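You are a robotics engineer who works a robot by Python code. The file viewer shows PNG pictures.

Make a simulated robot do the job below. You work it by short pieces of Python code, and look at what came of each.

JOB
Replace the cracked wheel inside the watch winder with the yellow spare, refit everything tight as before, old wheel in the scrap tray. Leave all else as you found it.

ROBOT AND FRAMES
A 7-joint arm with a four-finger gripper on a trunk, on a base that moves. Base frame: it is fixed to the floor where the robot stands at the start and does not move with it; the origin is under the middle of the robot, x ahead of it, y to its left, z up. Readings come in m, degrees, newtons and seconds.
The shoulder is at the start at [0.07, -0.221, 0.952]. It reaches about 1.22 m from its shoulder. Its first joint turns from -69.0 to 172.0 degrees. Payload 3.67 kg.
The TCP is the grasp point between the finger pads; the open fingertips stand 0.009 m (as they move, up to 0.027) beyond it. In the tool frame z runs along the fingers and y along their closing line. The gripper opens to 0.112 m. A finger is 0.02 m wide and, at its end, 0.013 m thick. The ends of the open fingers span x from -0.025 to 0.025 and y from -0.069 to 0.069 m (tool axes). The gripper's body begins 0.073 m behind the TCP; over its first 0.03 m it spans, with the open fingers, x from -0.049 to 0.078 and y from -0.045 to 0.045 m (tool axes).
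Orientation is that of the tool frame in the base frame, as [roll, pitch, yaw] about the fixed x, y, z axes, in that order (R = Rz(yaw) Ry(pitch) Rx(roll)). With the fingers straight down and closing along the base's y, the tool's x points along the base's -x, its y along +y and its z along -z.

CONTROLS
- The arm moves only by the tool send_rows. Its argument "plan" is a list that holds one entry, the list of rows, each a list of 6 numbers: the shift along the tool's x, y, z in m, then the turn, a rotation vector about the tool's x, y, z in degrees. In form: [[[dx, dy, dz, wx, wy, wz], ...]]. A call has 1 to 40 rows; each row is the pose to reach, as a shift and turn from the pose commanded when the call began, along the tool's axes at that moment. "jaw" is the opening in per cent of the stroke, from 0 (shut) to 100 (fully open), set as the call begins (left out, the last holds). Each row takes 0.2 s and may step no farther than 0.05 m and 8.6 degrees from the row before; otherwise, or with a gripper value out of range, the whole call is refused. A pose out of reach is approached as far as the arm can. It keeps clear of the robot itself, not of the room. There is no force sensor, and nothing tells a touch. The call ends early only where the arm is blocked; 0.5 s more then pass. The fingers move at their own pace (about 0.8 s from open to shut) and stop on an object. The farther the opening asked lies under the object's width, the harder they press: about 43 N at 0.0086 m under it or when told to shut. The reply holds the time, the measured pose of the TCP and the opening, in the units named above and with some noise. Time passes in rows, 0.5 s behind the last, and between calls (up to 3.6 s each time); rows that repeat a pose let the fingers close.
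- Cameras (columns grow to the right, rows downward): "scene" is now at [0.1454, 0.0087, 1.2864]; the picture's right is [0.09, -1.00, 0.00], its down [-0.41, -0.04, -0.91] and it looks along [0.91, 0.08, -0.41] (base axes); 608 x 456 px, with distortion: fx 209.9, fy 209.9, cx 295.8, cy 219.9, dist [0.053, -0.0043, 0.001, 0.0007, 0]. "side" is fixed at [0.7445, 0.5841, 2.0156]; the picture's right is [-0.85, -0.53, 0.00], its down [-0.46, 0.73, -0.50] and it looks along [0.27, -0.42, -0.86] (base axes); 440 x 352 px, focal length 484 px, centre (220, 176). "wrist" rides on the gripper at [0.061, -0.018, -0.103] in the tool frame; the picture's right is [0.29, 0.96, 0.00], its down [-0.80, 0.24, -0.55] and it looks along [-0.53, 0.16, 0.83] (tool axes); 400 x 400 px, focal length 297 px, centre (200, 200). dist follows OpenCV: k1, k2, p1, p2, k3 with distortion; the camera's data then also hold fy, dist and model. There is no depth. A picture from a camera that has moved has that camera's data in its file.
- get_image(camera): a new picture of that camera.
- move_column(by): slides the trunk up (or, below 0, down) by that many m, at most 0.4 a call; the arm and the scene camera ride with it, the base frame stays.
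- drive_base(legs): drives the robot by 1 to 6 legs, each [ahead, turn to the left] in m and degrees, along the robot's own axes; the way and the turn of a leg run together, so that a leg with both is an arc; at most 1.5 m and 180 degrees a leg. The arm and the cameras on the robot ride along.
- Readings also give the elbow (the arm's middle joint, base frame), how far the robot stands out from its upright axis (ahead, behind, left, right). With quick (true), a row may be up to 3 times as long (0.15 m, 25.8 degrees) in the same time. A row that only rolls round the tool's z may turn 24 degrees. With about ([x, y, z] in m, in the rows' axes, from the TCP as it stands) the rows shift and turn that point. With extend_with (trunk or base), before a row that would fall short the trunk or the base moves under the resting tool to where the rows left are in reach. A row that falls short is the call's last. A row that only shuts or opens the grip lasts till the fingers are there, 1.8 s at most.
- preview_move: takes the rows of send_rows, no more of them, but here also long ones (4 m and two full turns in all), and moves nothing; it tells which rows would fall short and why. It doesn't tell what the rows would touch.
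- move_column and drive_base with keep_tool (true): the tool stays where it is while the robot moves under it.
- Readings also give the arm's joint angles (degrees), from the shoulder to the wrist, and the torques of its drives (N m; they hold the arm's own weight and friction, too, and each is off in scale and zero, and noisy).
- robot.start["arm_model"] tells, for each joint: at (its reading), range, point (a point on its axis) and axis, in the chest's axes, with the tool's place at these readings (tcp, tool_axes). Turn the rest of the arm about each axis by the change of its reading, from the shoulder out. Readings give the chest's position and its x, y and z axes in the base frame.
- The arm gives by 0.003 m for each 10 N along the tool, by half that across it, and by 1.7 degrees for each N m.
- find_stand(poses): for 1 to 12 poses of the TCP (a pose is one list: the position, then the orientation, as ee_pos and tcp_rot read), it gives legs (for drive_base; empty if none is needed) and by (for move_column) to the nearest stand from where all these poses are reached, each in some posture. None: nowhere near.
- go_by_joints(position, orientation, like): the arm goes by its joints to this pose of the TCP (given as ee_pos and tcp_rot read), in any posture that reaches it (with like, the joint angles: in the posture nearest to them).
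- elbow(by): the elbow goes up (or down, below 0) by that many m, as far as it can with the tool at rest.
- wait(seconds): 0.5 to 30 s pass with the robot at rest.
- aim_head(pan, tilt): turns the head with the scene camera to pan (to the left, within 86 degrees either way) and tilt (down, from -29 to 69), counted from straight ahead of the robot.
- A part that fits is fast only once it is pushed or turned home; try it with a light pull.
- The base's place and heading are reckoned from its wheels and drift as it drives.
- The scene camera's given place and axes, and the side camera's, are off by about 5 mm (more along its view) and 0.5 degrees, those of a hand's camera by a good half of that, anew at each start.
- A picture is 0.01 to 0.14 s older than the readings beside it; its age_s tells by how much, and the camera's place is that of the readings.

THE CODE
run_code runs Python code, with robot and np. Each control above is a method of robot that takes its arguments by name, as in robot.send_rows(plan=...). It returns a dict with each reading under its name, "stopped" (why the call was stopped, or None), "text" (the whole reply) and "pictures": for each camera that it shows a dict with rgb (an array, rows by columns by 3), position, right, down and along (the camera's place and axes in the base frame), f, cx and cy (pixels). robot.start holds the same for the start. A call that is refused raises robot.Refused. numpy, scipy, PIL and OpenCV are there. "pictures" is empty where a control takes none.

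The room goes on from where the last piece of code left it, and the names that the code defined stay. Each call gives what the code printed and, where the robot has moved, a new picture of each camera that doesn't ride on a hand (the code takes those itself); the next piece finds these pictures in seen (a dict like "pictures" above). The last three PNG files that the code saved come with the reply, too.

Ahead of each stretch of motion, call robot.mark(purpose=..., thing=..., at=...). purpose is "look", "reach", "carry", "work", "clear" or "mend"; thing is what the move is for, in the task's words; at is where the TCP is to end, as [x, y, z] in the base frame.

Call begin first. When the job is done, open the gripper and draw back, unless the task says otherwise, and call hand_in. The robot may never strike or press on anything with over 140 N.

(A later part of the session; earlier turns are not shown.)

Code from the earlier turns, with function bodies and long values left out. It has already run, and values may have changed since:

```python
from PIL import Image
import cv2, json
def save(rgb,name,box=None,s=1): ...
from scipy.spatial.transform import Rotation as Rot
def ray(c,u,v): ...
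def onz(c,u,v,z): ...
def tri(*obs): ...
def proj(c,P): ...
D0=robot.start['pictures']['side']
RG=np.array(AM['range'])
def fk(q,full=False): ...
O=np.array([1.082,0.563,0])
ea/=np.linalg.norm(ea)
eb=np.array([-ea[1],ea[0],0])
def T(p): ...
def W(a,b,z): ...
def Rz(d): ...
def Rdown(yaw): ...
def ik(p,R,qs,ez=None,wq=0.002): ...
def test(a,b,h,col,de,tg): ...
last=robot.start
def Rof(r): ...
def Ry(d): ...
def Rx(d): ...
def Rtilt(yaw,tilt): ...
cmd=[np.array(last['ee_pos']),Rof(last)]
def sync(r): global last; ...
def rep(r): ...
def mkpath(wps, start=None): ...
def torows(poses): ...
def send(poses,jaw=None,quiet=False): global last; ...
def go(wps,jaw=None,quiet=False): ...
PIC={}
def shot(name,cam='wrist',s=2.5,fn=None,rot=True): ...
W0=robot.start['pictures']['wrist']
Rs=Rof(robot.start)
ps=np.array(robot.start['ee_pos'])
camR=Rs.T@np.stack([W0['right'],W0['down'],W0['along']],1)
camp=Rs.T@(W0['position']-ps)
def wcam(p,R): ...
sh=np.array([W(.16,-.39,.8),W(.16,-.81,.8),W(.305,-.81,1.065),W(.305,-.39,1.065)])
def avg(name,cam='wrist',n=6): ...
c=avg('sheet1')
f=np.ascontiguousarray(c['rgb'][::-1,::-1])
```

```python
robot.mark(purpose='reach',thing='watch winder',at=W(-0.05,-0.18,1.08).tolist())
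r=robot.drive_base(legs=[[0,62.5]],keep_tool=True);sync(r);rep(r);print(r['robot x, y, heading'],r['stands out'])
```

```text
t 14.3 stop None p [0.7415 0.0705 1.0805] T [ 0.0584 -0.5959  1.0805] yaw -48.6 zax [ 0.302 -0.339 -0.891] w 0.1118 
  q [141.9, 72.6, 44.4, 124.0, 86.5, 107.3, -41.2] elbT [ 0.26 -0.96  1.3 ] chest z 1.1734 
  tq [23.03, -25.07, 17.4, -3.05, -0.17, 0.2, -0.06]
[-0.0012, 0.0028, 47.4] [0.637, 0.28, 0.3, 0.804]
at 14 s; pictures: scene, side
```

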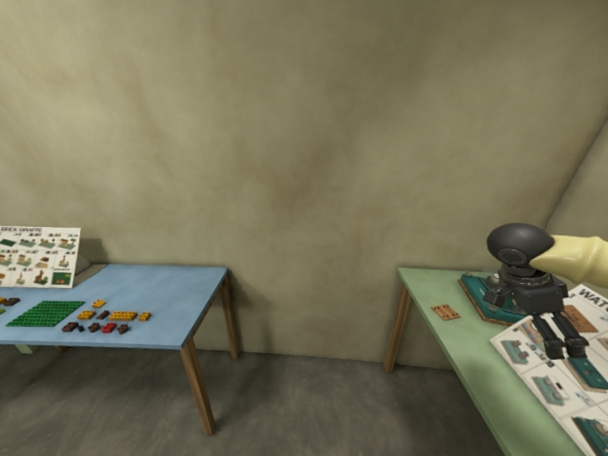

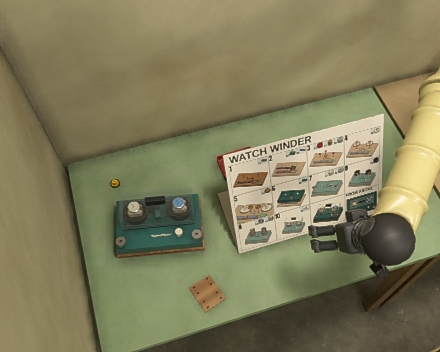

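```python
print(r['text'])
S1=seen['scene']
for u,v in [(181,349),(228,267),(398,267)]: print([T(onz(S1,u,v,z)).round(2) for z in (0.75,0.8)])
for u,v in [(211,434),(236,358),(387,373),(300,361)]: print(T(onz(S1,u,v,0)).round(2))
```

```text
t: 14.3
ee_pos: [0.7415, 0.0705, 1.0805]
tcp_rot: [179.9, 27.0, 131.4]
gripper_width: 0.1118
joint angles: [141.9, 72.6, 44.4, 124.0, 86.5, 107.3, -41.2]
joint torques: [23.03, -25.07, 17.4, -3.05, -0.17, 0.2, -0.06]
elbow: [0.6579, -0.3352, 1.3004]
trunk travel left (down, up): [-0.622, 0.218]
robot x, y, heading: [-0.0012, 0.0028, 47.4]
stands out: [0.637, 0.28, 0.3, 0.804]
chest position: [0.0009, 0.0004, 1.1734]
chest axes: [[0.679, 0.7342, -0.0002], [-0.7342, 0.679, 0.0008], [0.0007, -0.0004, 1.0]]
head pan, tilt: [5.2, 24.2]
cut short: leg 1
[array([-0.91, -0.47,  0.75]), array([-0.88, -0.51,  0.8 ])]
[array([-0.91,  0.01,  0.75]), array([-0.88, -0.05,  0.8 ])]
[array([0.08, 0.06, 0.75]), array([ 0.05, -0.01,  0.8 ])]
[-0.94 -0.4   0.  ]
[-0.93 -0.02  0.  ]
[ 0.09 -0.06  0.  ]
[-0.48 -0.02  0.  ]
at 14 s; pictures: none, as the robot has not moved
```

```python
robot.mark(purpose='reach',thing='watch winder',at=W(0.02,-0.2,1.08).tolist())
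r=robot.drive_base(legs=[[0.34,4]]);sync(r);rep(r);print(r['robot x, y, heading'],r['stands out'],r['text'][-60:])
c=shot('drv1')
save(np.ascontiguousarray(c['rgb'][::-1,::-1]),'drv1.png',None,2.5)
```

```text
t 16.6 stop None p [0.9512 0.3763 1.0805] T [ 0.0208 -0.227   1.0805] yaw -44.4 zax [ 0.324 -0.318 -0.891] w 0.1118 
  q [141.9, 72.6, 44.4, 124.0, 86.5, 107.3, -41.2] elbT [ 0.24 -0.57  1.3 ] chest z 1.173 
  tq [23.92, -24.57, 18.08, -2.92, -0.45, 0.22, -0.09]
[0.217, 0.2542, 51.3] [0.637, 0.28, 0.3, 0.803] 0.0007], [0.0004, -0.0007, 1.0]]
head pan, tilt: [5.2, 24.2]
at 17 s; pictures: scene, side, drv1.png
```

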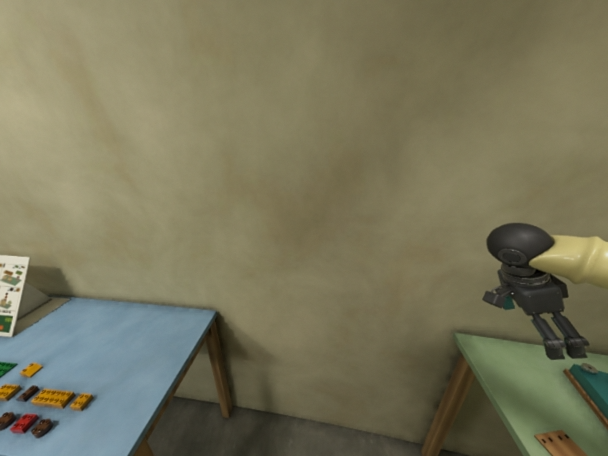

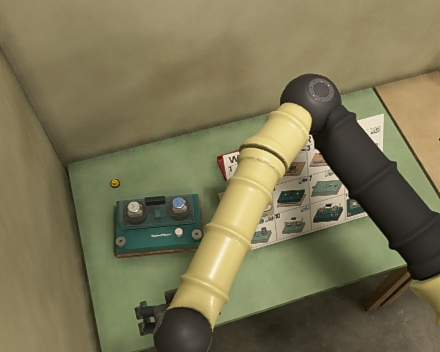

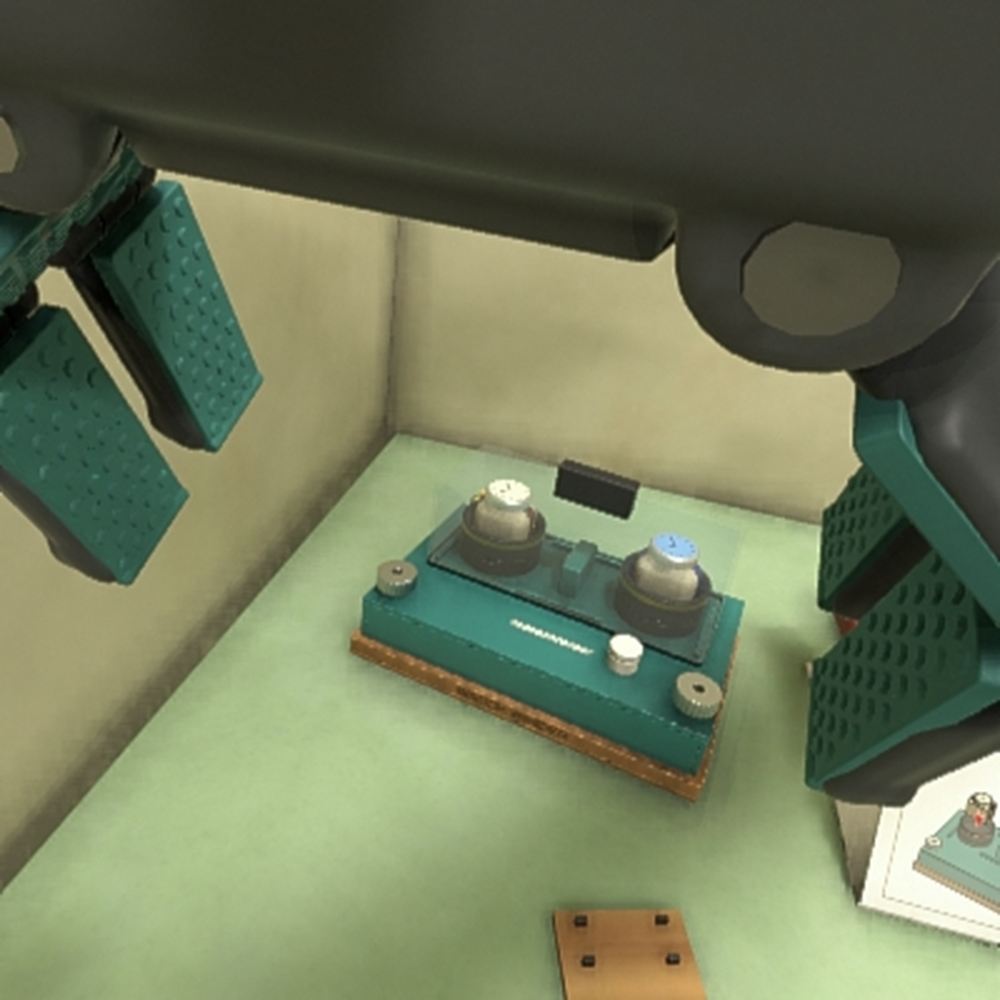

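```python
def U(x,y,s=2.5,x0=0,y0=0):  # point in a turned-over, enlarged picture -> raw pixel
    return (399-((x+.5)/s-.5+x0),399-((y+.5)/s-.5+y0))
c=PIC['drv1']
for n,(x,y) in dict(FL=(350,651),FR=(696,801),far=(397,434),edge=(0,893),sh=(860,904)).items(): print(n,T(onz(c,*U(x,y),0.8)))
print(T([0.217,0.2542,0]))
```

```text
FL [ 0.2768 -0.118   0.8   ]
FR [ 0.2232 -0.3452  0.8   ]
far [ 0.6031 -0.0481  0.8   ]
edge [ 0.0797 -0.0278  0.8   ]
sh [ 0.1832 -0.4279  0.8   ]
[-0.4606 -0.7946  0.    ]
at 17 s; pictures: none, as the robot has not moved
```

```python
robot.mark(purpose='reach',thing='watch winder',at=W(0.12,-0.24,1.06).tolist())
r=go([(W(0.12,-0.24,1.06),Rtilt(-52,10),0.04)])
r=robot.drive_base(legs=[[0.16,0],[0.15,-56]],keep_tool=True);sync(r);rep(r);print(r['robot x, y, heading'],r['stands out'],r['text'][-60:])
```

```text
t 18.6 stop None p [1.0189 0.303  1.0605] T [ 0.1198 -0.2392  1.0605] yaw -51.9 zax [ 0.111 -0.138 -0.984] w 0.1118 
  q [146.6, 88.6, 45.2, 116.0, 88.1, 106.4, -51.2] elbT [ 0.28 -0.66  1.19] chest z 1.1734 
  tq [18.68, -31.82, 18.01, -0.39, 0.05, -0.24, 0.08]
  err mm [0.3964 0.7071 0.5   ]
t 23.7 stop stopped in leg 1: the robot was blocked; the commanded pose is now the measured one p [1.0176 0.3016 1.0611] T [ 0.1198 -0.2411  1.0611] yaw -51.7 zax [ 0.112 -0.137 -0.984] w 0.1118 
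  q [150.6, 98.0, 47.3, 123.2, 85.3, 115.1, -51.3] elbT [ 0.28 -0.64  1.13] chest z 1.1758 
  tq [14.15, -32.11, 17.29, 0.13, -0.14, -0.13, -0.03]
[0.2556, 0.3005, 51.4] [0.559, 0.28, 0.3, 0.825] obot was blocked; the commanded pose is now the measured one
at 24 s; pictures: scene, side
```

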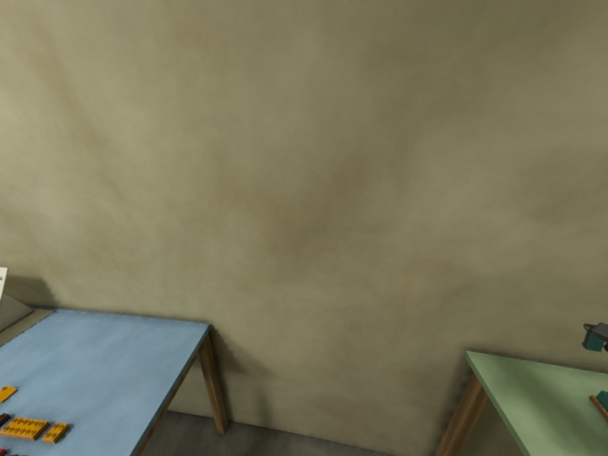

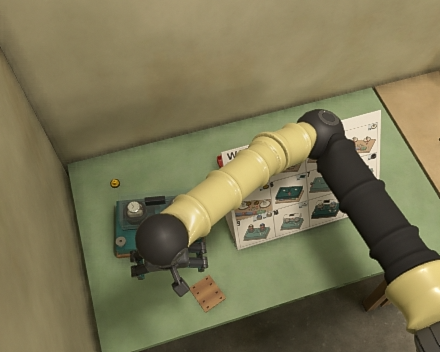

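```python
print(r['text'])
robot.mark(purpose='mend',thing='elbow clear of the sheet',at=list(r['ee_pos']))
r=robot.elbow(by=0.3);sync(r);rep(r);print(r['text'][-200:])
d=robot.get_image(camera='side')['pictures']['side']
save(np.hstack([D0['rgb'][90:270,200:400],d['rgb'][90:270,200:400]]),'a.png',None,4)
```

```text
t: 23.7
ee_pos: [1.0176, 0.3016, 1.0611]
tcp_rot: [179.8, 10.2, 128.3]
gripper_width: 0.1118
joint angles: [150.6, 98.0, 47.3, 123.2, 85.3, 115.1, -51.3]
joint torques: [14.15, -32.11, 17.29, 0.13, -0.14, -0.13, -0.03]
elbow: [0.8796, -0.1072, 1.1258]
trunk travel left (down, up): [-0.625, 0.215]
robot x, y, heading: [0.2556, 0.3005, 51.4]
stands out: [0.559, 0.28, 0.3, 0.825]
chest position: [0.2569, 0.3018, 1.1758]
chest axes: [[0.625, 0.7806, -0.0003], [-0.7806, 0.625, 0.0007], [0.0007, -0.0002, 1.0]]
head pan, tilt: [5.2, 24.2]
stopped in leg 1: the robot was blocked; the commanded pose is now the measured one
t 29.4 stop None p [1.018  0.3011 1.0608] T [ 0.1204 -0.2412  1.0608] yaw -52.0 zax [ 0.11  -0.138 -0.984] w 0.1118 
  q [117.0, 96.0, 77.4, 123.2, 87.4, 109.9, -51.0] elbT [ 0.28 -0.65  1.17] chest z 1.1803 
  tq [13.59, -16.71, 18.41, -0.58, 0.05, -0.14, -0.02]
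1.4]
stands out: [0.559, 0.28, 0.3, 0.823]
chest position: [0.2573, 0.3006, 1.1803]
chest axes: [[0.625, 0.7806, -0.0001], [-0.7806, 0.625, 0.0008], [0.0007, -0.0004, 1.0]]
head pan, tilt: [5.2, 24.2]
at 29 s; pictures: scene, side, a.png
```

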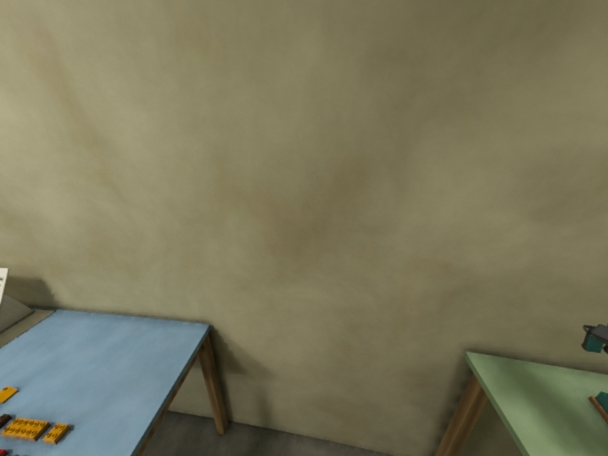

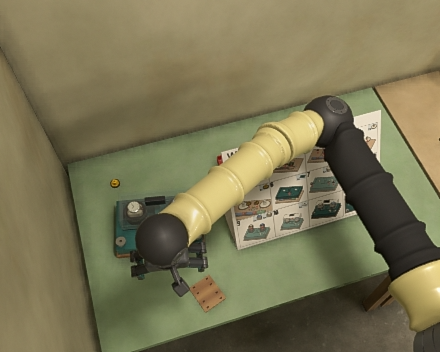

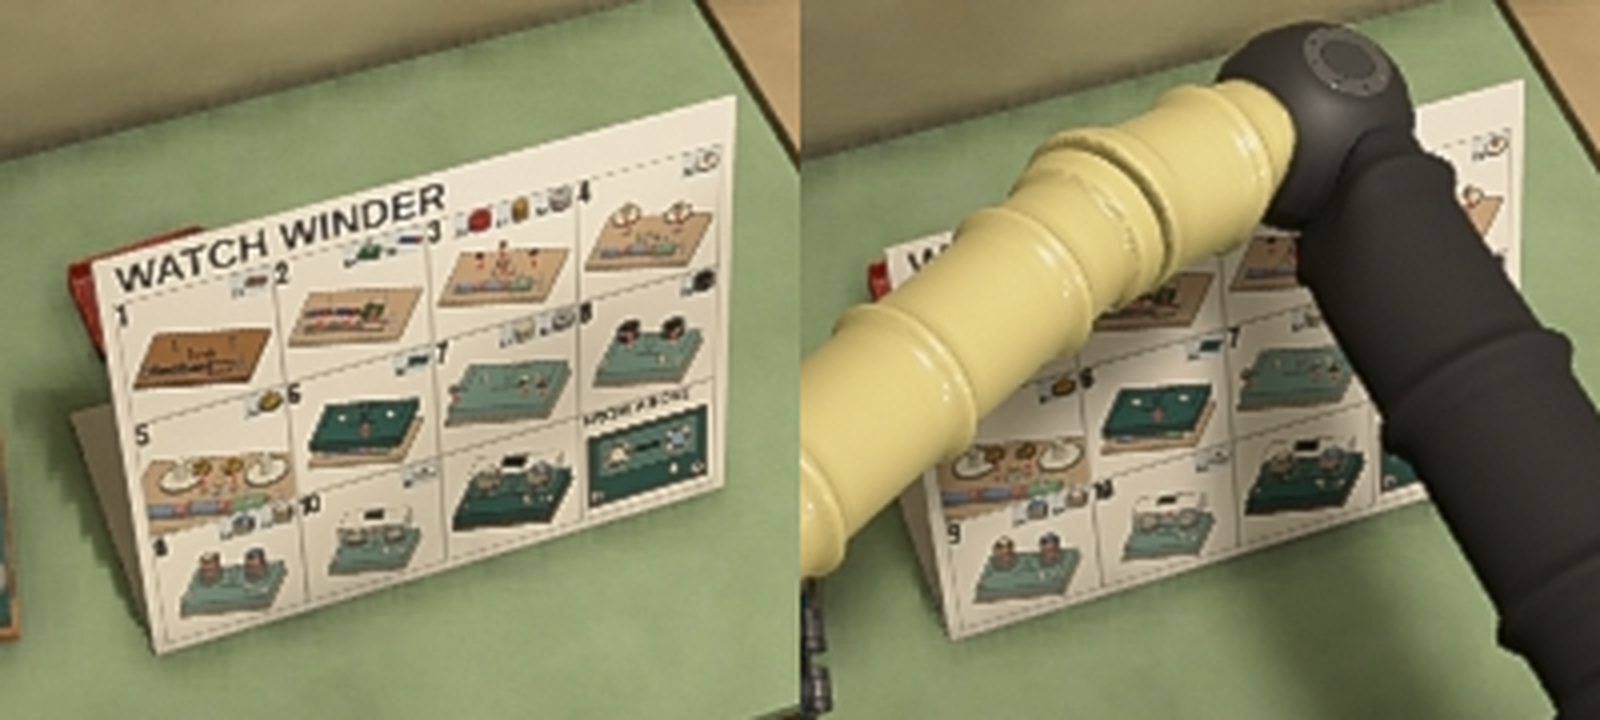

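```python
def jac(q):
    p,R,pts,ax=fk(q,True)
    return np.vstack([np.cross(ax,p-pts).T,ax.T]),p,R,pts
def track(q,seq,wts=np.ones(7)):
    # seq: list of (p,R) in chest axes ; least joint motion
    q=np.array(q,float);out=[]
    for p,R in seq:
        for it in range(12):
            J,pp,RR,pts=jac(q);e=np.r_[p-pp,Rot.from_matrix(R@RR.T).as_rotvec()]
            if np.linalg.norm(e)<1e-5: break
            n=np.linalg.norm(e);e=e*min(1,0.03/n)
            Wi=np.diag(1/wts);q=q+np.degrees(Wi@J.T@np.linalg.solve(J@Wi@J.T+1e-5*np.eye(6),e))
        out.append(q.copy())
    return out
def chest(r): return np.array(r['chest position']),np.array(r['chest axes']).T
def lin(p0,R0,p1,R1,n=20):
    rv=Rot.from_matrix(R1@R0.T).as_rotvec()
    return [(p0+(p1-p0)*k/n,Rot.from_rotvec(rv*k/n).as_matrix()@R0) for k in range(1,n+1)]
for qa,qb in [([124.1,-20.8,111.3,82.2,120.8,100.6,-67.9],[119.3,9.3,67.1,96.1,96.2,87.4,-52.6]),([119.3,9.3,67.1,96.1,96.2,87.4,-52.6],[141.9,72.6,44.4,124.0,86.5,107.3,-41.2]),([141.9,72.6,44.4,124.0,86.5,107.3,-41.2],[146.6,88.6,45.2,116.0,88.1,106.4,-51.2]),([146.6,88.6,45.2,116.0,88.1,106.4,-51.2],[150.6,98.0,47.3,123.2,85.3,115.1,-51.3])]:
    print(track(qa,lin(*fk(np.array(qa)),*fk(np.array(qb))))[-1].round(1),qb)
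```

```text
[112.4  11.6  75.4  96.1  89.8  95.1 -52.2] [119.3, 9.3, 67.1, 96.1, 96.2, 87.4, -52.6]
[141.7  72.6  44.6 124.   86.5 107.4 -41.2] [141.9, 72.6, 44.4, 124.0, 86.5, 107.3, -41.2]
[146.   88.6  45.8 116.   88.1 106.4 -51.2] [146.6, 88.6, 45.2, 116.0, 88.1, 106.4, -51.2]
[148.9  97.8  48.8 123.2  85.5 114.8 -51.3] [150.6, 98.0, 47.3, 123.2, 85.3, 115.1, -51.3]
at 29 s; pictures: none, as the robot has not moved
```

```python
def simdrive(q,x,y,h,zc,p,R,legs):
    out=[]
    for L,t in legs:
        for k in range(20):
            h+=t/40;x+=L/20*np.cos(np.radians(h));y+=L/20*np.sin(np.radians(h));h+=t/40
            c=np.array([x,y,zc]);q=track(q,[(Rz(h).T@(p-c),Rz(h).T@R)])[-1]
            if k%5==4: print(T(c).round(2),round(h),q.round(0),'elb',T(c+Rz(h)@fk(q,True)[2][3]).round(2))
    return q
q=np.array(last['joint angles']);x,y,h=last['robot x, y, heading']
for legs in ([[0.08,0],[0.16,-56]],[[0.24,-30],[0,-26]]):
    print(legs);simdrive(q,x,y,h,1.37,cmd[0]+[0,0,.19],cmd[1],legs)
```

```text
[[0.08, 0], [0.16, -56]]
[-0.46 -0.71  1.37] 51 [117.  98.  78. 125.  87. 111. -51.] elb [ 0.28 -0.66  1.34]
[-0.46 -0.69  1.37] 51 [118. 101.  79. 127.  87. 112. -52.] elb [ 0.28 -0.65  1.34]
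[-0.46 -0.67  1.37] 51 [118. 103.  79. 129.  87. 113. -52.] elb [ 0.27 -0.65  1.33]
[-0.46 -0.65  1.37] 51 [118. 105.  80. 131.  88. 114. -53.] elb [ 0.27 -0.65  1.32]
[-0.46 -0.61  1.37] 37 [117.  89.  76. 131.  91. 106. -50.] elb [ 0.29 -0.66  1.38]
[-0.45 -0.58  1.37] 23 [114.  72.  76. 130.  94.  99. -48.] elb [ 0.3  -0.66  1.44]
[-0.42 -0.54  1.37] 9 [112.  55.  78. 128.  96.  94. -48.] elb [ 0.3  -0.66  1.48]
[-0.4  -0.52  1.37] -5 [110.  39.  80. 126.  97.  91. -48.] elb [ 0.29 -0.66  1.51]
[[0.24, -30], [0, -26]]
[-0.46 -0.67  1.37] 44 [117.  92.  77. 127.  90. 108. -50.] elb [ 0.29 -0.66  1.37]
[-0.45 -0.62  1.37] 36 [116.  87.  76. 131.  92. 105. -48.] elb [ 0.3  -0.66  1.39]
[-0.43 -0.56  1.37] 29 [116.  81.  77. 135.  94. 103. -46.] elb [ 0.31 -0.65  1.41]
[-0.41 -0.5   1.37] 21 [116.  75.  77. 139.  96. 100. -44.] elb [ 0.33 -0.65  1.44]
[-0.41 -0.5   1.37] 15 [114.  66.  77. 136.  96.  97. -44.] elb [ 0.32 -0.65  1.46]
[-0.41 -0.5   1.37] 8 [113.  57.  78. 133.  97.  94. -46.] elb [ 0.31 -0.66  1.48]
[-0.41 -0.5   1.37] 2 [111.  49.  79. 130.  97.  92. -47.] elb [ 0.3  -0.66  1.5 ]
[-0.41 -0.5   1.37] -5 [110.  41.  80. 126.  97.  91. -49.] elb [ 0.28 -0.67  1.51]
at 29 s; pictures: none, as the robot has not moved
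```

```python
robot.mark(purpose='mend',thing='elbow clear of the sheet',at=(cmd[0]+[0,0,.19]).tolist())
r=robot.move_column(by=0.19);sync(r);rep(r)
robot.mark(purpose='reach',thing='watch winder',at=cmd[0].tolist())
r=robot.drive_base(legs=[[0.11,-6],[0.14,-50]],keep_tool=True);sync(r);rep(r);print(r['robot x, y, heading'],r['stands out'],r['text'][-60:])
```

```text
t 32.2 stop None p [1.0183 0.3023 1.2507] T [ 0.1198 -0.2401  1.2507] yaw -52.0 zax [ 0.109 -0.137 -0.985] w 0.1118 
  q [116.2, 96.0, 78.3, 123.2, 87.5, 109.9, -51.0] elbT [ 0.28 -0.66  1.35] chest z 1.368 
  tq [13.41, -16.41, 17.53, -0.23, 0.08, -0.11, 0.11]
t 42.4 stop None p [1.018  0.3243 1.2512] T [ 0.1054 -0.2235  1.2512] yaw -49.1 zax [ 0.114 -0.131 -0.985] w 0.1118 
  q [110.5, 39.9, 80.6, 127.3, 97.5, 90.6, -47.3] elbT [ 0.3  -0.64  1.51] chest z 1.3694 
  tq [35.86, -2.93, 17.58, -3.25, -0.01, -0.35, 0.03]
[0.4497, 0.4276, -2.0] [0.637, 0.28, 0.3, 0.611] 0.0003], [0.0004, -0.0003, 1.0]]
head pan, tilt: [5.2, 24.2]
at 42 s; pictures: scene, side
```

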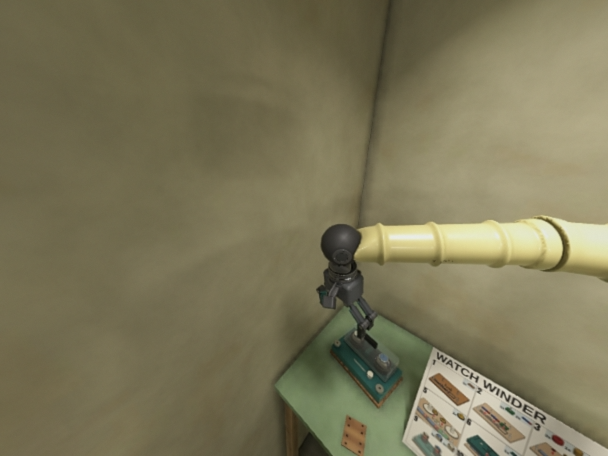

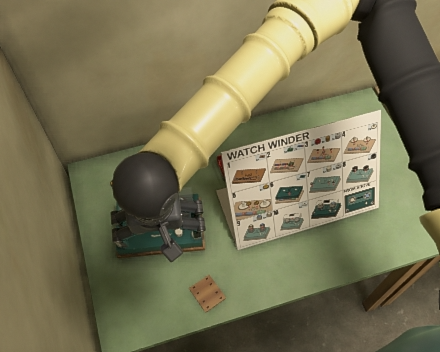

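```python
robot.mark(purpose='look',thing='watch winder',at=cmd[0].tolist())
r=robot.aim_head(pan=-24,tilt=50);sync(r);rep(r)
def show(c,name,box=None,s=2.5):
    save(np.ascontiguousarray(c['rgb'][::-1,::-1]),name+'.png',box,s)
c=avg('v1');show(c,'v1',None,3)
h=avg('h1','scene');save(h['rgb'],'h1.png',(180,130,420,330),5)
```

```text
t 43.7 stop None p [1.0177 0.3244 1.2513] T [ 0.1051 -0.2236  1.2513] yaw -49.1 zax [ 0.114 -0.131 -0.985] w 0.1118 
  q [110.5, 39.9, 80.6, 127.3, 97.5, 90.6, -47.3] elbT [ 0.3  -0.63  1.51] chest z 1.3694 
  tq [35.78, -3.51, 17.25, -3.44, 0.01, -0.05, 0.06]
at 44 s; pictures: scene, side, v1.png, h1.png
```

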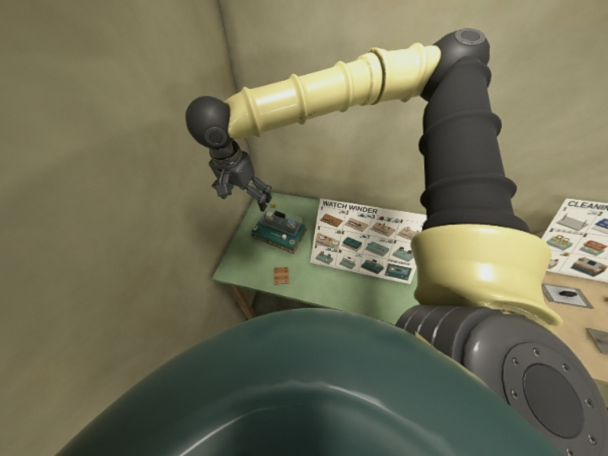

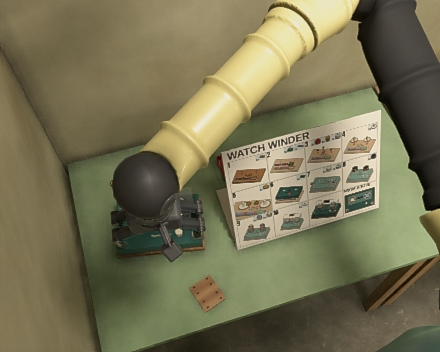

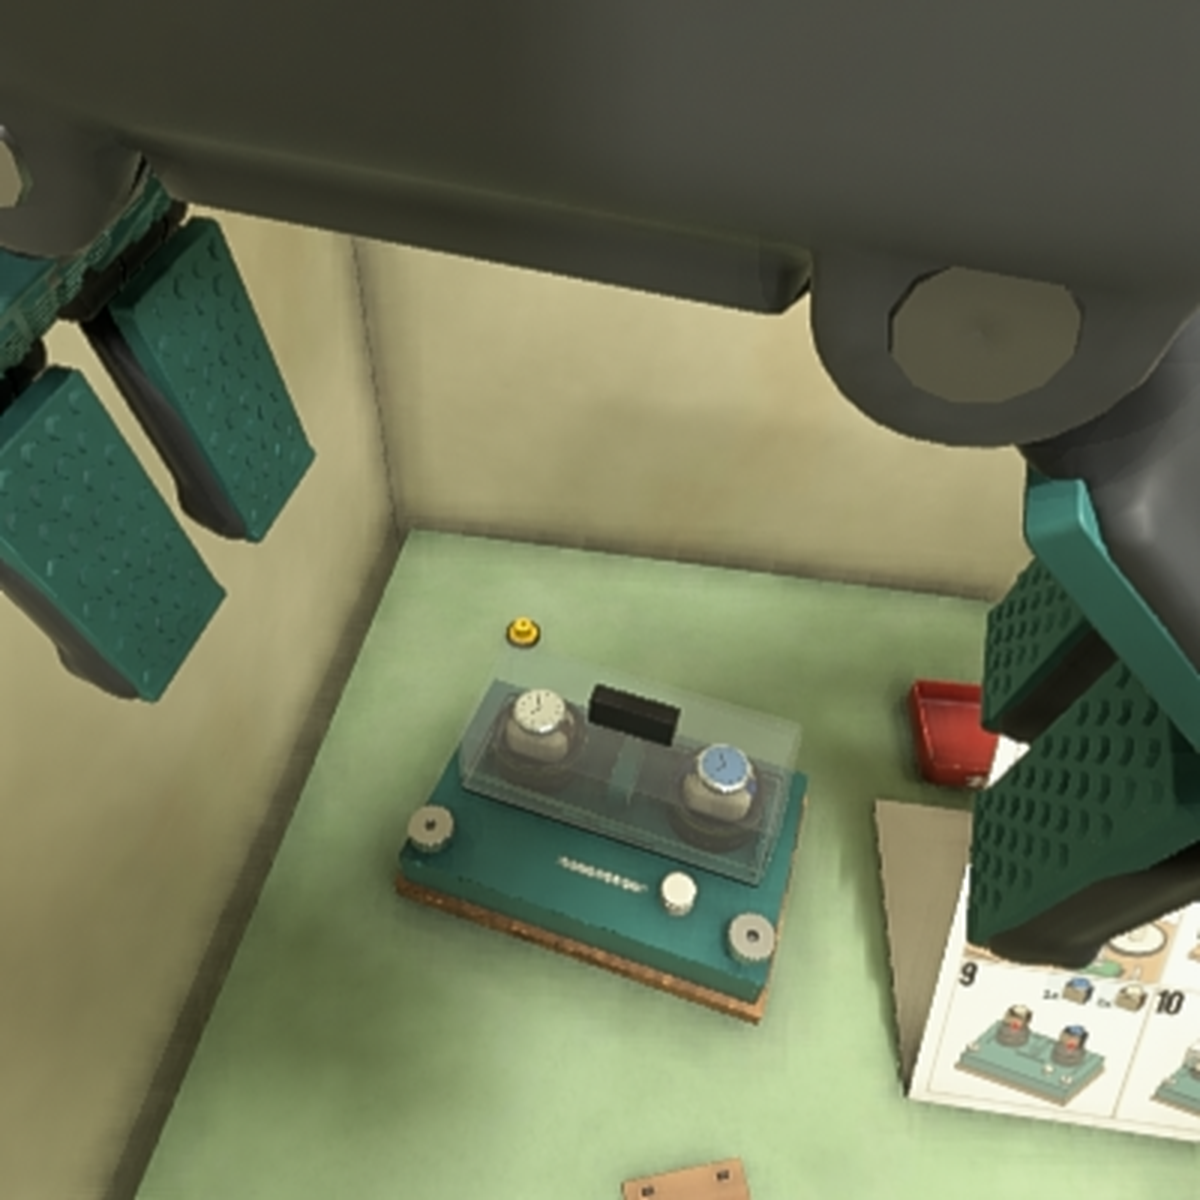

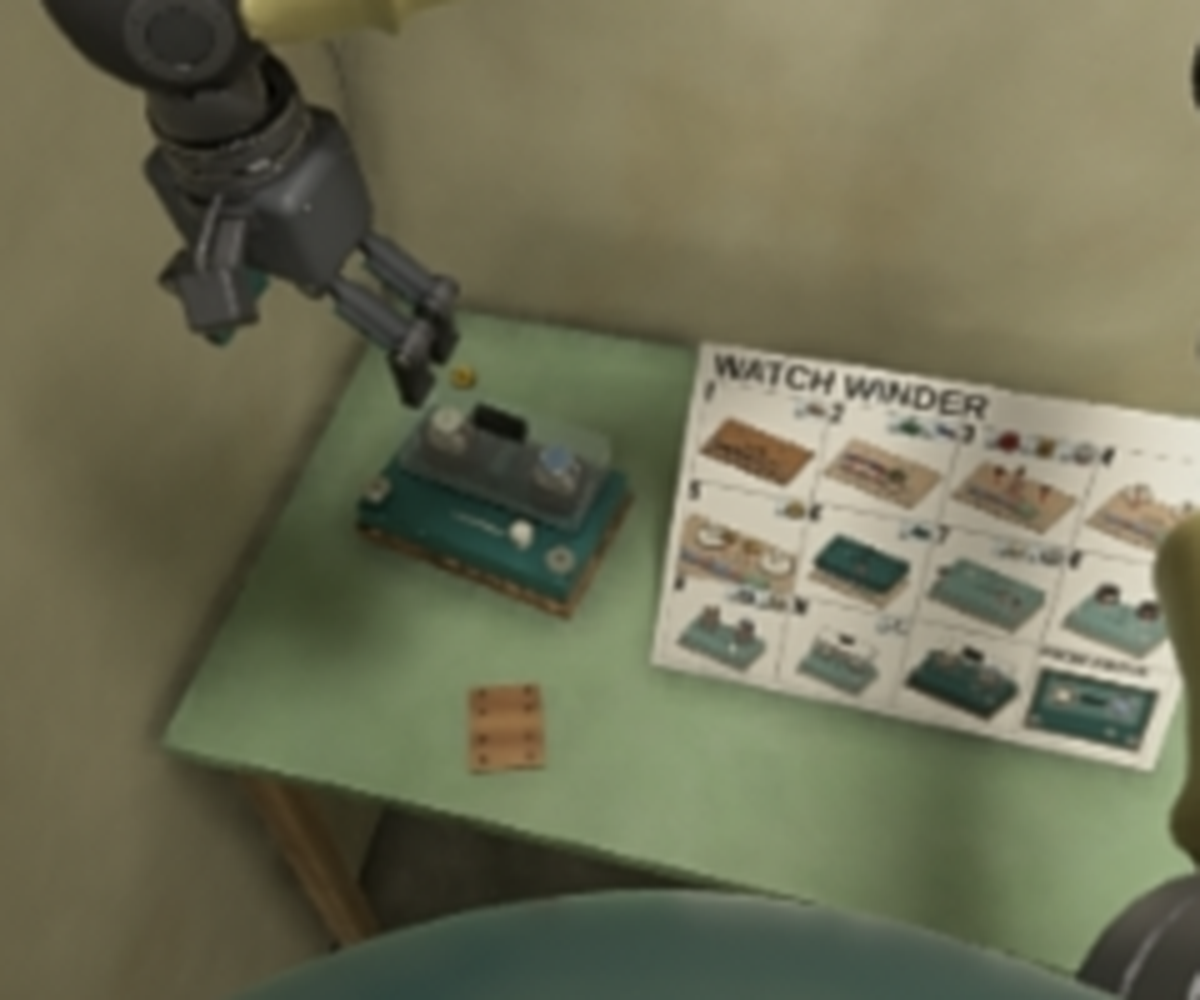

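```python
c=PIC['v1'];h=PIC['h1']
Ot,eat,ebt=O.copy(),ea.copy(),eb.copy()
def H(x,y): return (180+(x+.5)/5-.5,130+(y+.5)/5-.5)
for n,(x,y) in dict(far=(410,531),left=(137,1198),back=(990,601),FL=(395,891),FR=(758,1023),sh=(909,1097),shB=(876,801),yel=(523,636),tray=(925,787)).items(): print(n,T(onz(c,*U(x,y,3),0.8)))
for n,(x,y) in dict(nearL=(165,740),front=(800,900),FL=(358,533),FR=(569,618),sh=(652,664),plate=(507,728)).items(): print('head',n,T(onz(h,*H(x,y),0.8)))
print(tri((c,*U(758,1023,3)),(h,*H(569,618))),tri((c,*U(395,891,3)),(h,*H(358,533))))
```

```text
far [ 0.5825 -0.0145  0.8   ]
left [ 0.0823 -0.0168  0.8   ]
back [ 0.5896 -0.5212  0.8   ]
FL [ 0.2582 -0.097   0.8   ]
FR [ 0.2133 -0.3266  0.8   ]
sh [ 0.1867 -0.411   0.8   ]
shB [ 0.3745 -0.4073  0.8   ]
yel [ 0.4802 -0.1358  0.8   ]
tray [ 0.3918 -0.4433  0.8   ]
head nearL [ 0.0212 -0.0128  0.8   ]
head front [ 0.0224 -0.5607  0.8   ]
head FL [ 0.266  -0.0907  0.8   ]
head FR [ 0.2225 -0.3214  0.8   ]
head sh [ 0.1944 -0.4073  0.8   ]
head plate [ 0.1022 -0.2966  0.8   ]
(array([1.0311, 0.1816, 0.8222]), [0.0022, 0.0022]) (array([1.1983, 0.3251, 0.8371]), [0.0003, 0.0003])
at 44 s; pictures: none, as the robot has not moved
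```

```python
O=W(0.012,-0.016,0);ea=Rz(0.4)@ea;eb=Rz(0.4)@eb
tc=wcam(np.zeros(3),np.eye(3))
def draw(c,pts,name,box=(0,0,400,400),s=3,lines=[],cam=None):
    cam=cam or c
    im=Image.fromarray(np.ascontiguousarray(c['rgb'][::-1,::-1])).crop(box)
    im=np.array(im.resize((int(im.width*s),int(im.height*s)),Image.BICUBIC))
    def px(P):
        p=proj(cam,np.array(P,float));return np.stack([(399-p[:,0]-box[0]+.5)*s-.5,(399-p[:,1]-box[1]+.5)*s-.5],1)
    if len(pts):
        for x,y in px(pts): cv2.drawMarker(im,(int(round(x)),int(round(y))),(255,0,0),cv2.MARKER_CROSS,10,1)
    for L in lines: cv2.polylines(im,[(px(L)*16).round().astype(np.int32)],False,(255,0,255),1,cv2.LINE_AA,4)
    Image.fromarray(im).save(name+'.png')
c=PIC['v1']
pts=[[x,y,0.009] for x in (-.025,-.005,.005,.025) for y in (-.056,.056)]
draw(c,pts,'a',(0,60,130,250),7,cam=tc);draw(c,pts,'b',(290,150,400,340),7,cam=tc)
```

```text
at 44 s; pictures: a.png, b.png
```

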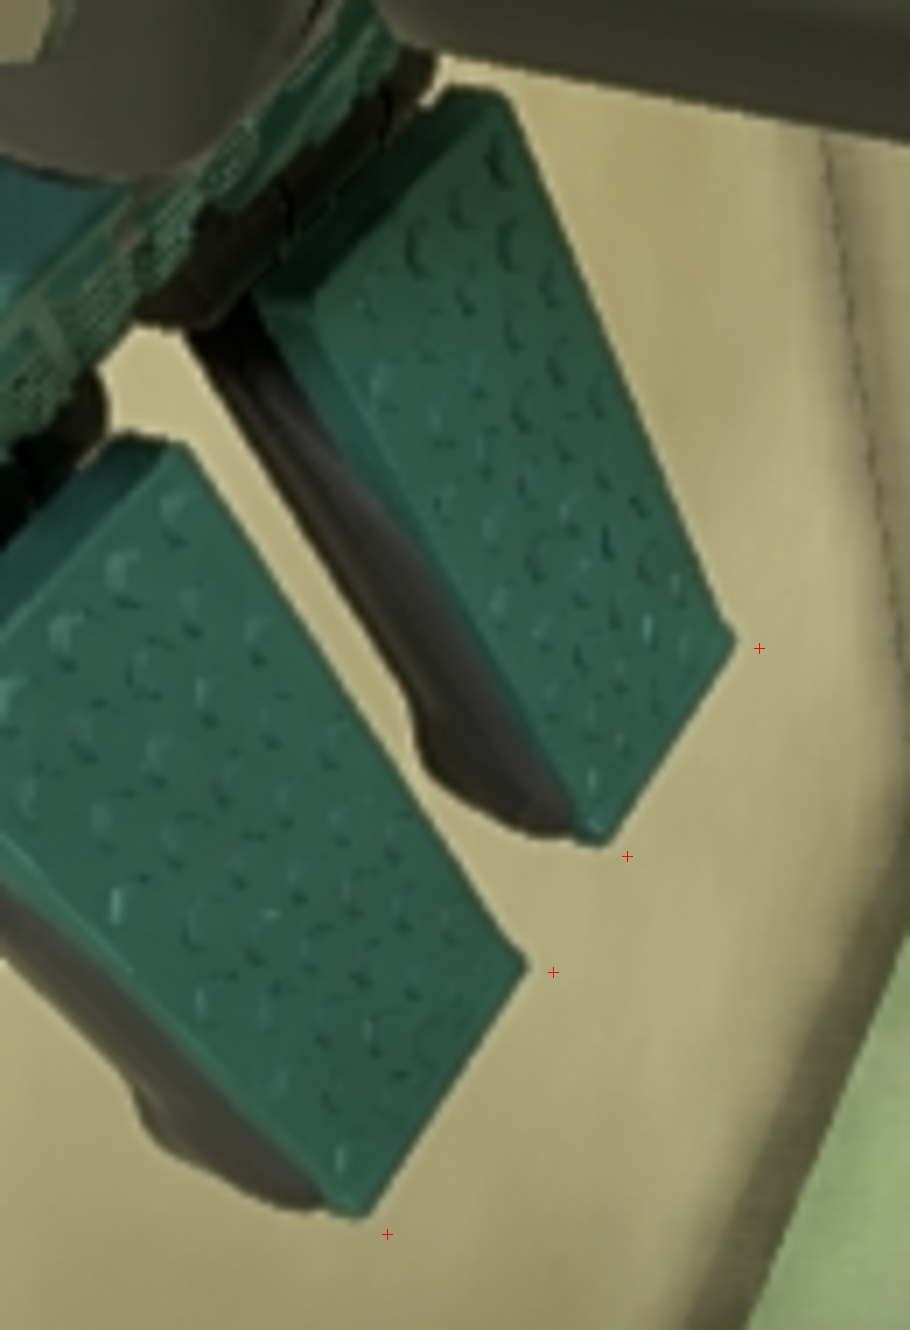

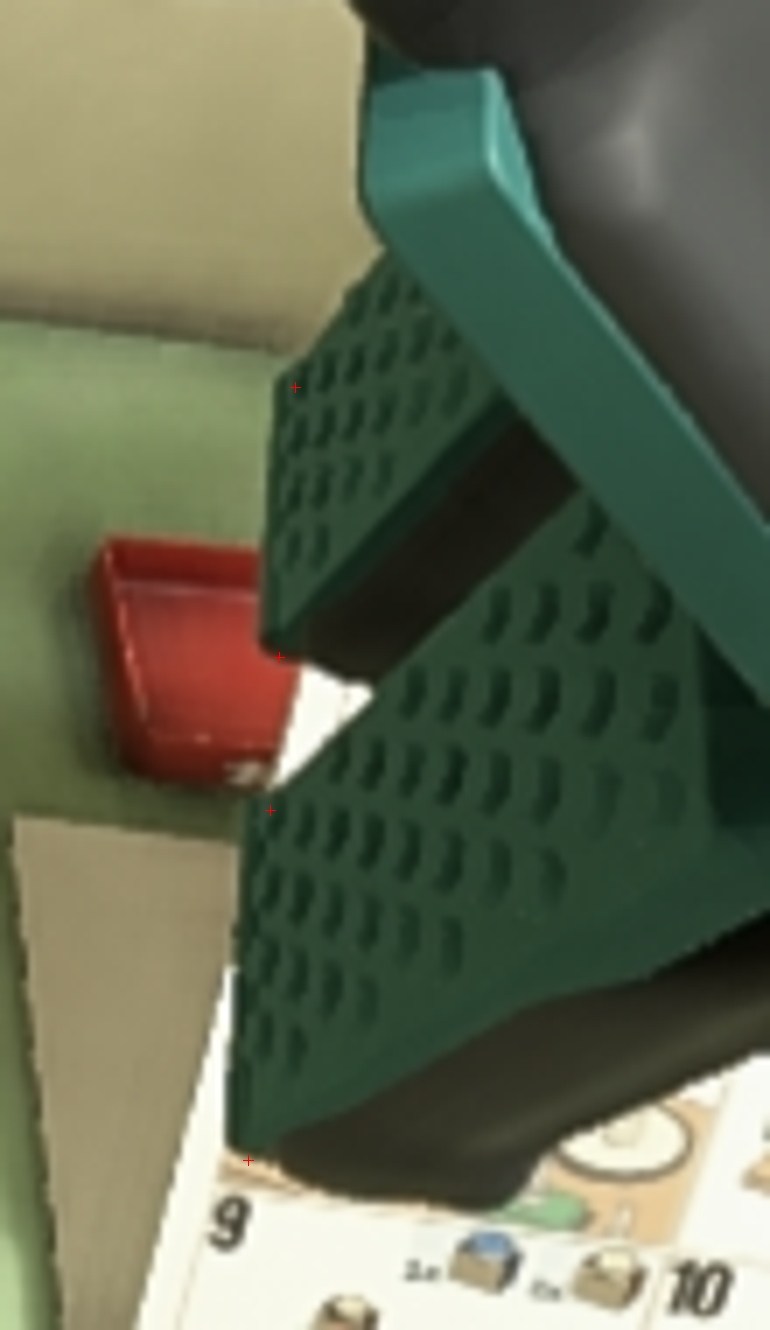

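```python
def inTool(c,p,R):
    M=R.T@np.stack([c['right'],c['down'],c['along']],1)
    return R.T@(c['position']-p),Rot.from_matrix(M@camR.T).as_rotvec(degrees=True)
print(inTool(W0,ps,Rs))
print(inTool(PIC['drv1'],*PIC['drv1']['tcp']))
print(inTool(PIC['v1'],np.array(last['ee_pos']),Rof(last)))
g=robot.get_image(camera='wrist');print(g.keys(),{k:v for k,v in g['pictures']['wrist'].items() if k!='rgb'})
print(last['text'])
a=robot.get_image(camera='wrist')['pictures']['wrist']['rgb'].astype(float);b=robot.get_image(camera='wrist')['pictures']['wrist']['rgb'].astype(float);print(np.std(a-b))
```

```text
(array([ 0.0622, -0.019 , -0.1047]), array([-0., -0., -0.]))
(array([ 0.0605, -0.0207, -0.1039]), array([0.0292, 0.0498, 0.1075]))
(array([ 0.0611, -0.0192, -0.1034]), array([ 0.0264,  0.293 , -0.1068]))
dict_keys(['stopped', 'text', 'taken', 'pictures']) {'position': array([0.952 , 0.3709, 1.3425]), 'right': array([ 0.5371,  0.842 , -0.0501]), 'down': array([ 0.6341, -0.3639,  0.6823]), 'along': array([ 0.5564, -0.3982, -0.7293]), 'f': 297.1, 'cx': 200.0, 'cy': 200.0, 'age_s': 0.03}
t: 43.7
ee_pos: [1.0177, 0.3244, 1.2513]
tcp_rot: [180.0, 10.0, 130.9]
gripper_width: 0.1118
joint angles: [110.5, 39.9, 80.6, 127.3, 97.5, 90.6, -47.3]
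joint torques: [35.78, -3.51, 17.25, -3.44, 0.01, -0.05, 0.06]
elbow: [0.9018, -0.1147, 1.5104]
trunk travel left (down, up): [-0.818, 0.022]
robot x, y, heading: [0.4497, 0.4276, -2.0]
stands out: [0.637, 0.28, 0.3, 0.611]
chest position: [0.452, 0.4279, 1.3694]
chest axes: [[0.9994, -0.0352, -0.0002], [0.0352, 0.9994, 0.0004], [0.0002, -0.0004, 1.0]]
head pan, tilt: [-24.0, 50.0]
2.015487962084656
at 44 s; pictures: none, as the robot has not moved
```

```python
SAMP=[inTool(W0,ps,Rs),inTool(PIC['drv1'],*PIC['drv1']['tcp']),inTool(PIC['v1'],np.array(last['ee_pos']),Rof(last))]
print(T(onz(PIC['v1'],*U(638,697,3),0.935)))
def segd(P,A,B):
    t=np.clip(((P-A)@(B-A))/((B-A)@(B-A)),0,1);return np.linalg.norm(P-(A+t[:,None]*(B-A)),axis=1).min()
def sheetpts():
    return np.array([W(.172+.145*s,-.393-.42*t,.8+.27*s) for s in np.linspace(0,1,12) for t in np.linspace(0,1,22)])
def check(poses,q=None,verbose=True):
    c,Rb=chest(last);q=np.array(last['joint angles']) if q is None else q
    qs=np.array(track(q,[(Rb.T@(p-c),Rb.T@R) for p,R in poses]));SP=sheetpts();dm=[]
    for q,(p,R) in zip(qs,poses):
        pts=c+fk(q,True)[2]@Rb.T
        dm.append([segd(SP,pts[1],pts[3])-.075,segd(SP,pts[3],pts[5])-.06,segd(SP,pts[5],p)-.085,pts[3,2]])
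    dm=np.array(dm).min(0)
    if verbose: print('rows',len(poses),'q end',qs[-1].round(0),'margin',np.minimum(qs-RG[:,0],RG[:,1]-qs).min(0).round(0),'sheet clear upper/fore/hand',dm[:3].round(3),'elbow z min %.2f'%dm[3])
    return qs[-1]
def look(name,box=None,s=3,n=4):
    c=avg(name,n=n);c['cmd']=(cmd[0].copy(),cmd[1].copy());c['w']=last['gripper_width']
    SAMP.append(inTool(c,np.array(last['ee_pos']),Rof(last)))
    d=inTool(c,*c['cmd']);print(name,'cam in cmd frame',d[0]*1000,d[1].round(2))
    show(c,name,box,s);return c
mid=(W(0.22,-0.215,1.09),Rtilt(-95,4),0.045)
check(mkpath([mid,(W(.316,-.217,.95),Rdown(-141.3),.04)]))
robot.mark(purpose='reach',thing='clear lid',at=W(.316,-.217,.94).tolist())
r=go([mid]);c=look('v2')
```

```text
[ 0.32   -0.2186  0.935 ]
rows 13 q end [ 88.  46.  70. 100.  85.  69.  14.] margin [ 60.  64.  67.  17.  67.  25. 127.] sheet clear upper/fore/hand [0.198 0.098 0.091] elbow z min 1.34
t 46.1 stop None p [1.1096 0.2373 1.0885] T [ 0.218  -0.2163  1.0885] yaw -95.1 zax [-0.008 -0.071 -0.997] w 0.1118 
  q [99.1, 45.9, 71.9, 114.6, 89.7, 80.8, -19.1] elbT [ 0.3  -0.66  1.42] chest z 1.3682 
  tq [39.49, -1.44, 18.7, 0.31, 0.18, -0.37, -0.01]
  err mm [-2.3344  0.2992 -1.5   ]
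v2 cam in cmd frame [  58.7282  -22.3544 -103.4487] [ 0.1   0.13 -0.06]
at 46 s; pictures: scene, side, v2.png
```

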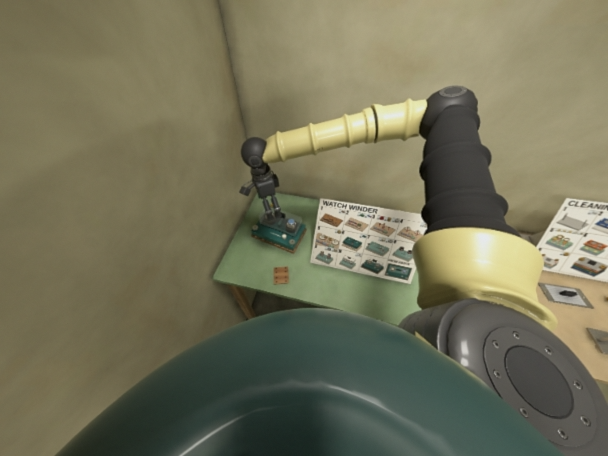

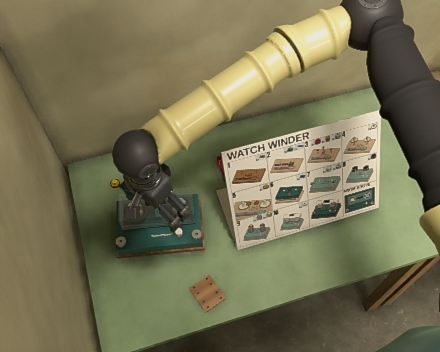

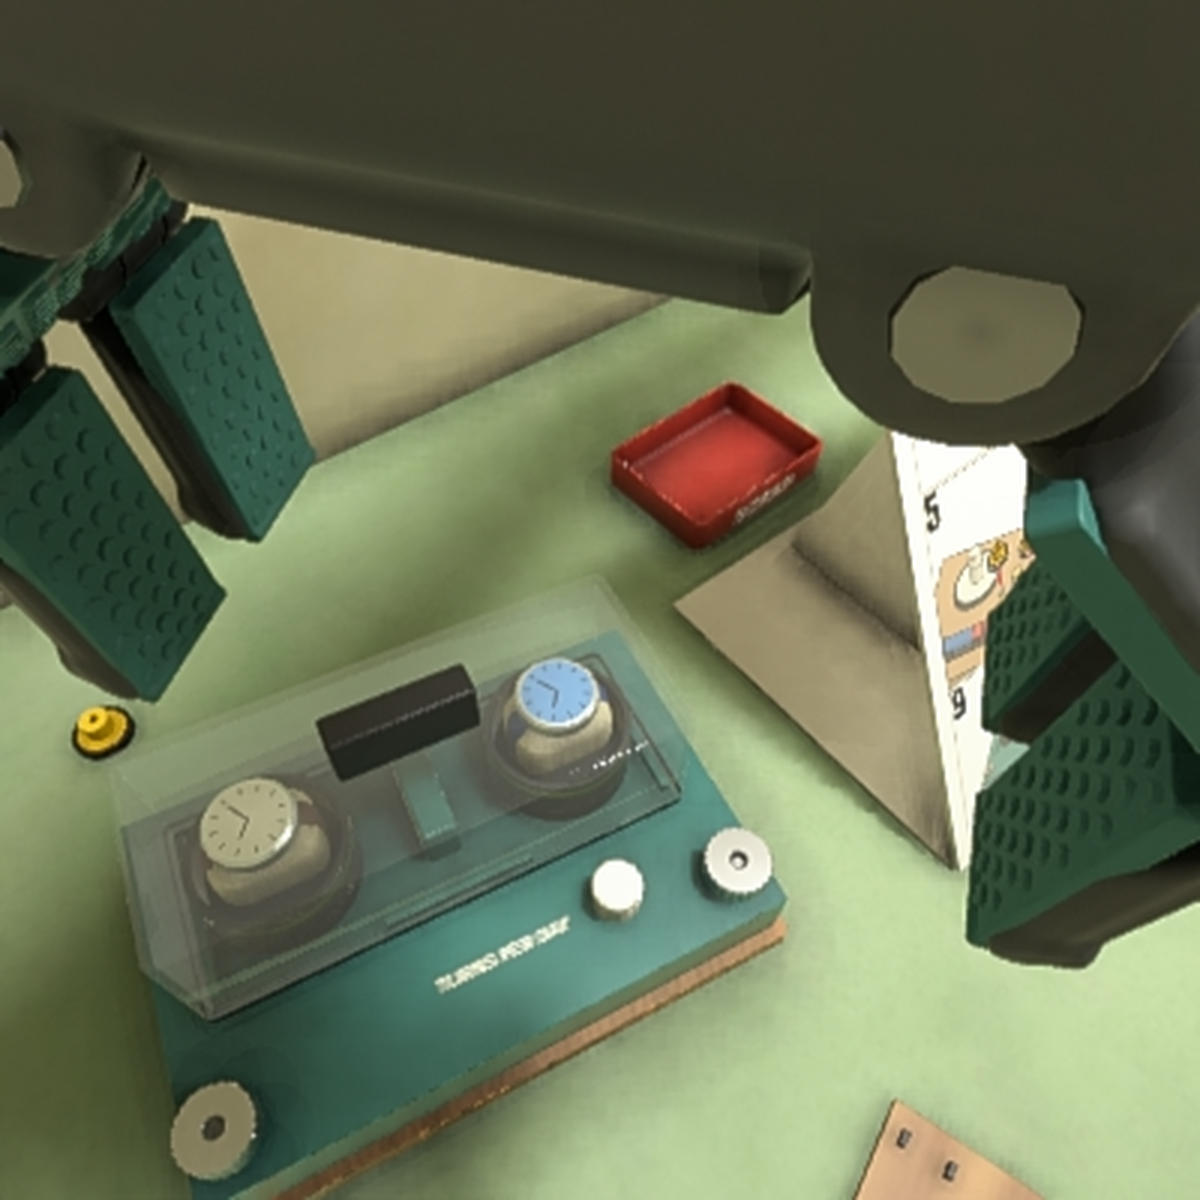

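```python
F={ 'nutL':dict(v1=(430,825),v2=(213,1127)), 'nutR':dict(v1=(752,936),v2=(738,859)),'knob':dict(v1=(679,888),v2=(617,884)),
 'wW':dict(v1=(539,709),v2=(247,823)),'wB':dict(v1=(725,765),v2=(557,692)),'yel':dict(v1=(523,623),v2=(95,719)),
 'hBL':dict(v1=(596,685),v2=(316,719)),'hBR':dict(v1=(681,708),v2=(462,663)),'shB':dict(v1=(876,801),v2=(675,605)),
 'trayBL':dict(v1=(914,681),v2=(612,452)),'lidFL':dict(v1=(464,793),v2=(213,1019)),'lidFR':dict(v1=(757,884),v2=(681,800)),'plate':dict(v1=(741,1159),v2=(895,1101))}
for n,o in F.items():
    p,e=tri(*[(PIC[k],*U(*xy,3)) for k,xy in o.items()]);print(n,T(p),e)
show(PIC['v2'],'a',(30,190,270,400),6)
```

```text
nutL [ 0.2706 -0.1038  0.8447] [0.001, 0.001]
nutR [ 0.2252 -0.299   0.8604] [0.0019, 0.0019]
knob [ 0.2462 -0.2568  0.861 ] [0.0015, 0.0015]
wW [ 0.3345 -0.1605  0.8919] [0.0016, 0.0016]
wB [ 0.3055 -0.2745  0.9027] [0.0014, 0.0014]
yel [ 0.4721 -0.1237  0.8124] [0.0019, 0.0019]
hBL [ 0.3291 -0.1951  0.9326] [0.0025, 0.0025]
hBR [ 0.3171 -0.2441  0.9364] [0.0015, 0.0015]
shB [ 0.3603 -0.3942  0.8019] [0.0017, 0.0017]
trayBL [ 0.4486 -0.4208  0.8328] [0.0022, 0.0022]
lidFL [ 0.3163 -0.112   0.8085] [0.0009, 0.0009]
lidFR [ 0.2598 -0.3023  0.8514] [0.0007, 0.0007]
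plate [ 0.13   -0.3045  0.7982] [0.001, 0.001]
at 46 s; pictures: a.png
```

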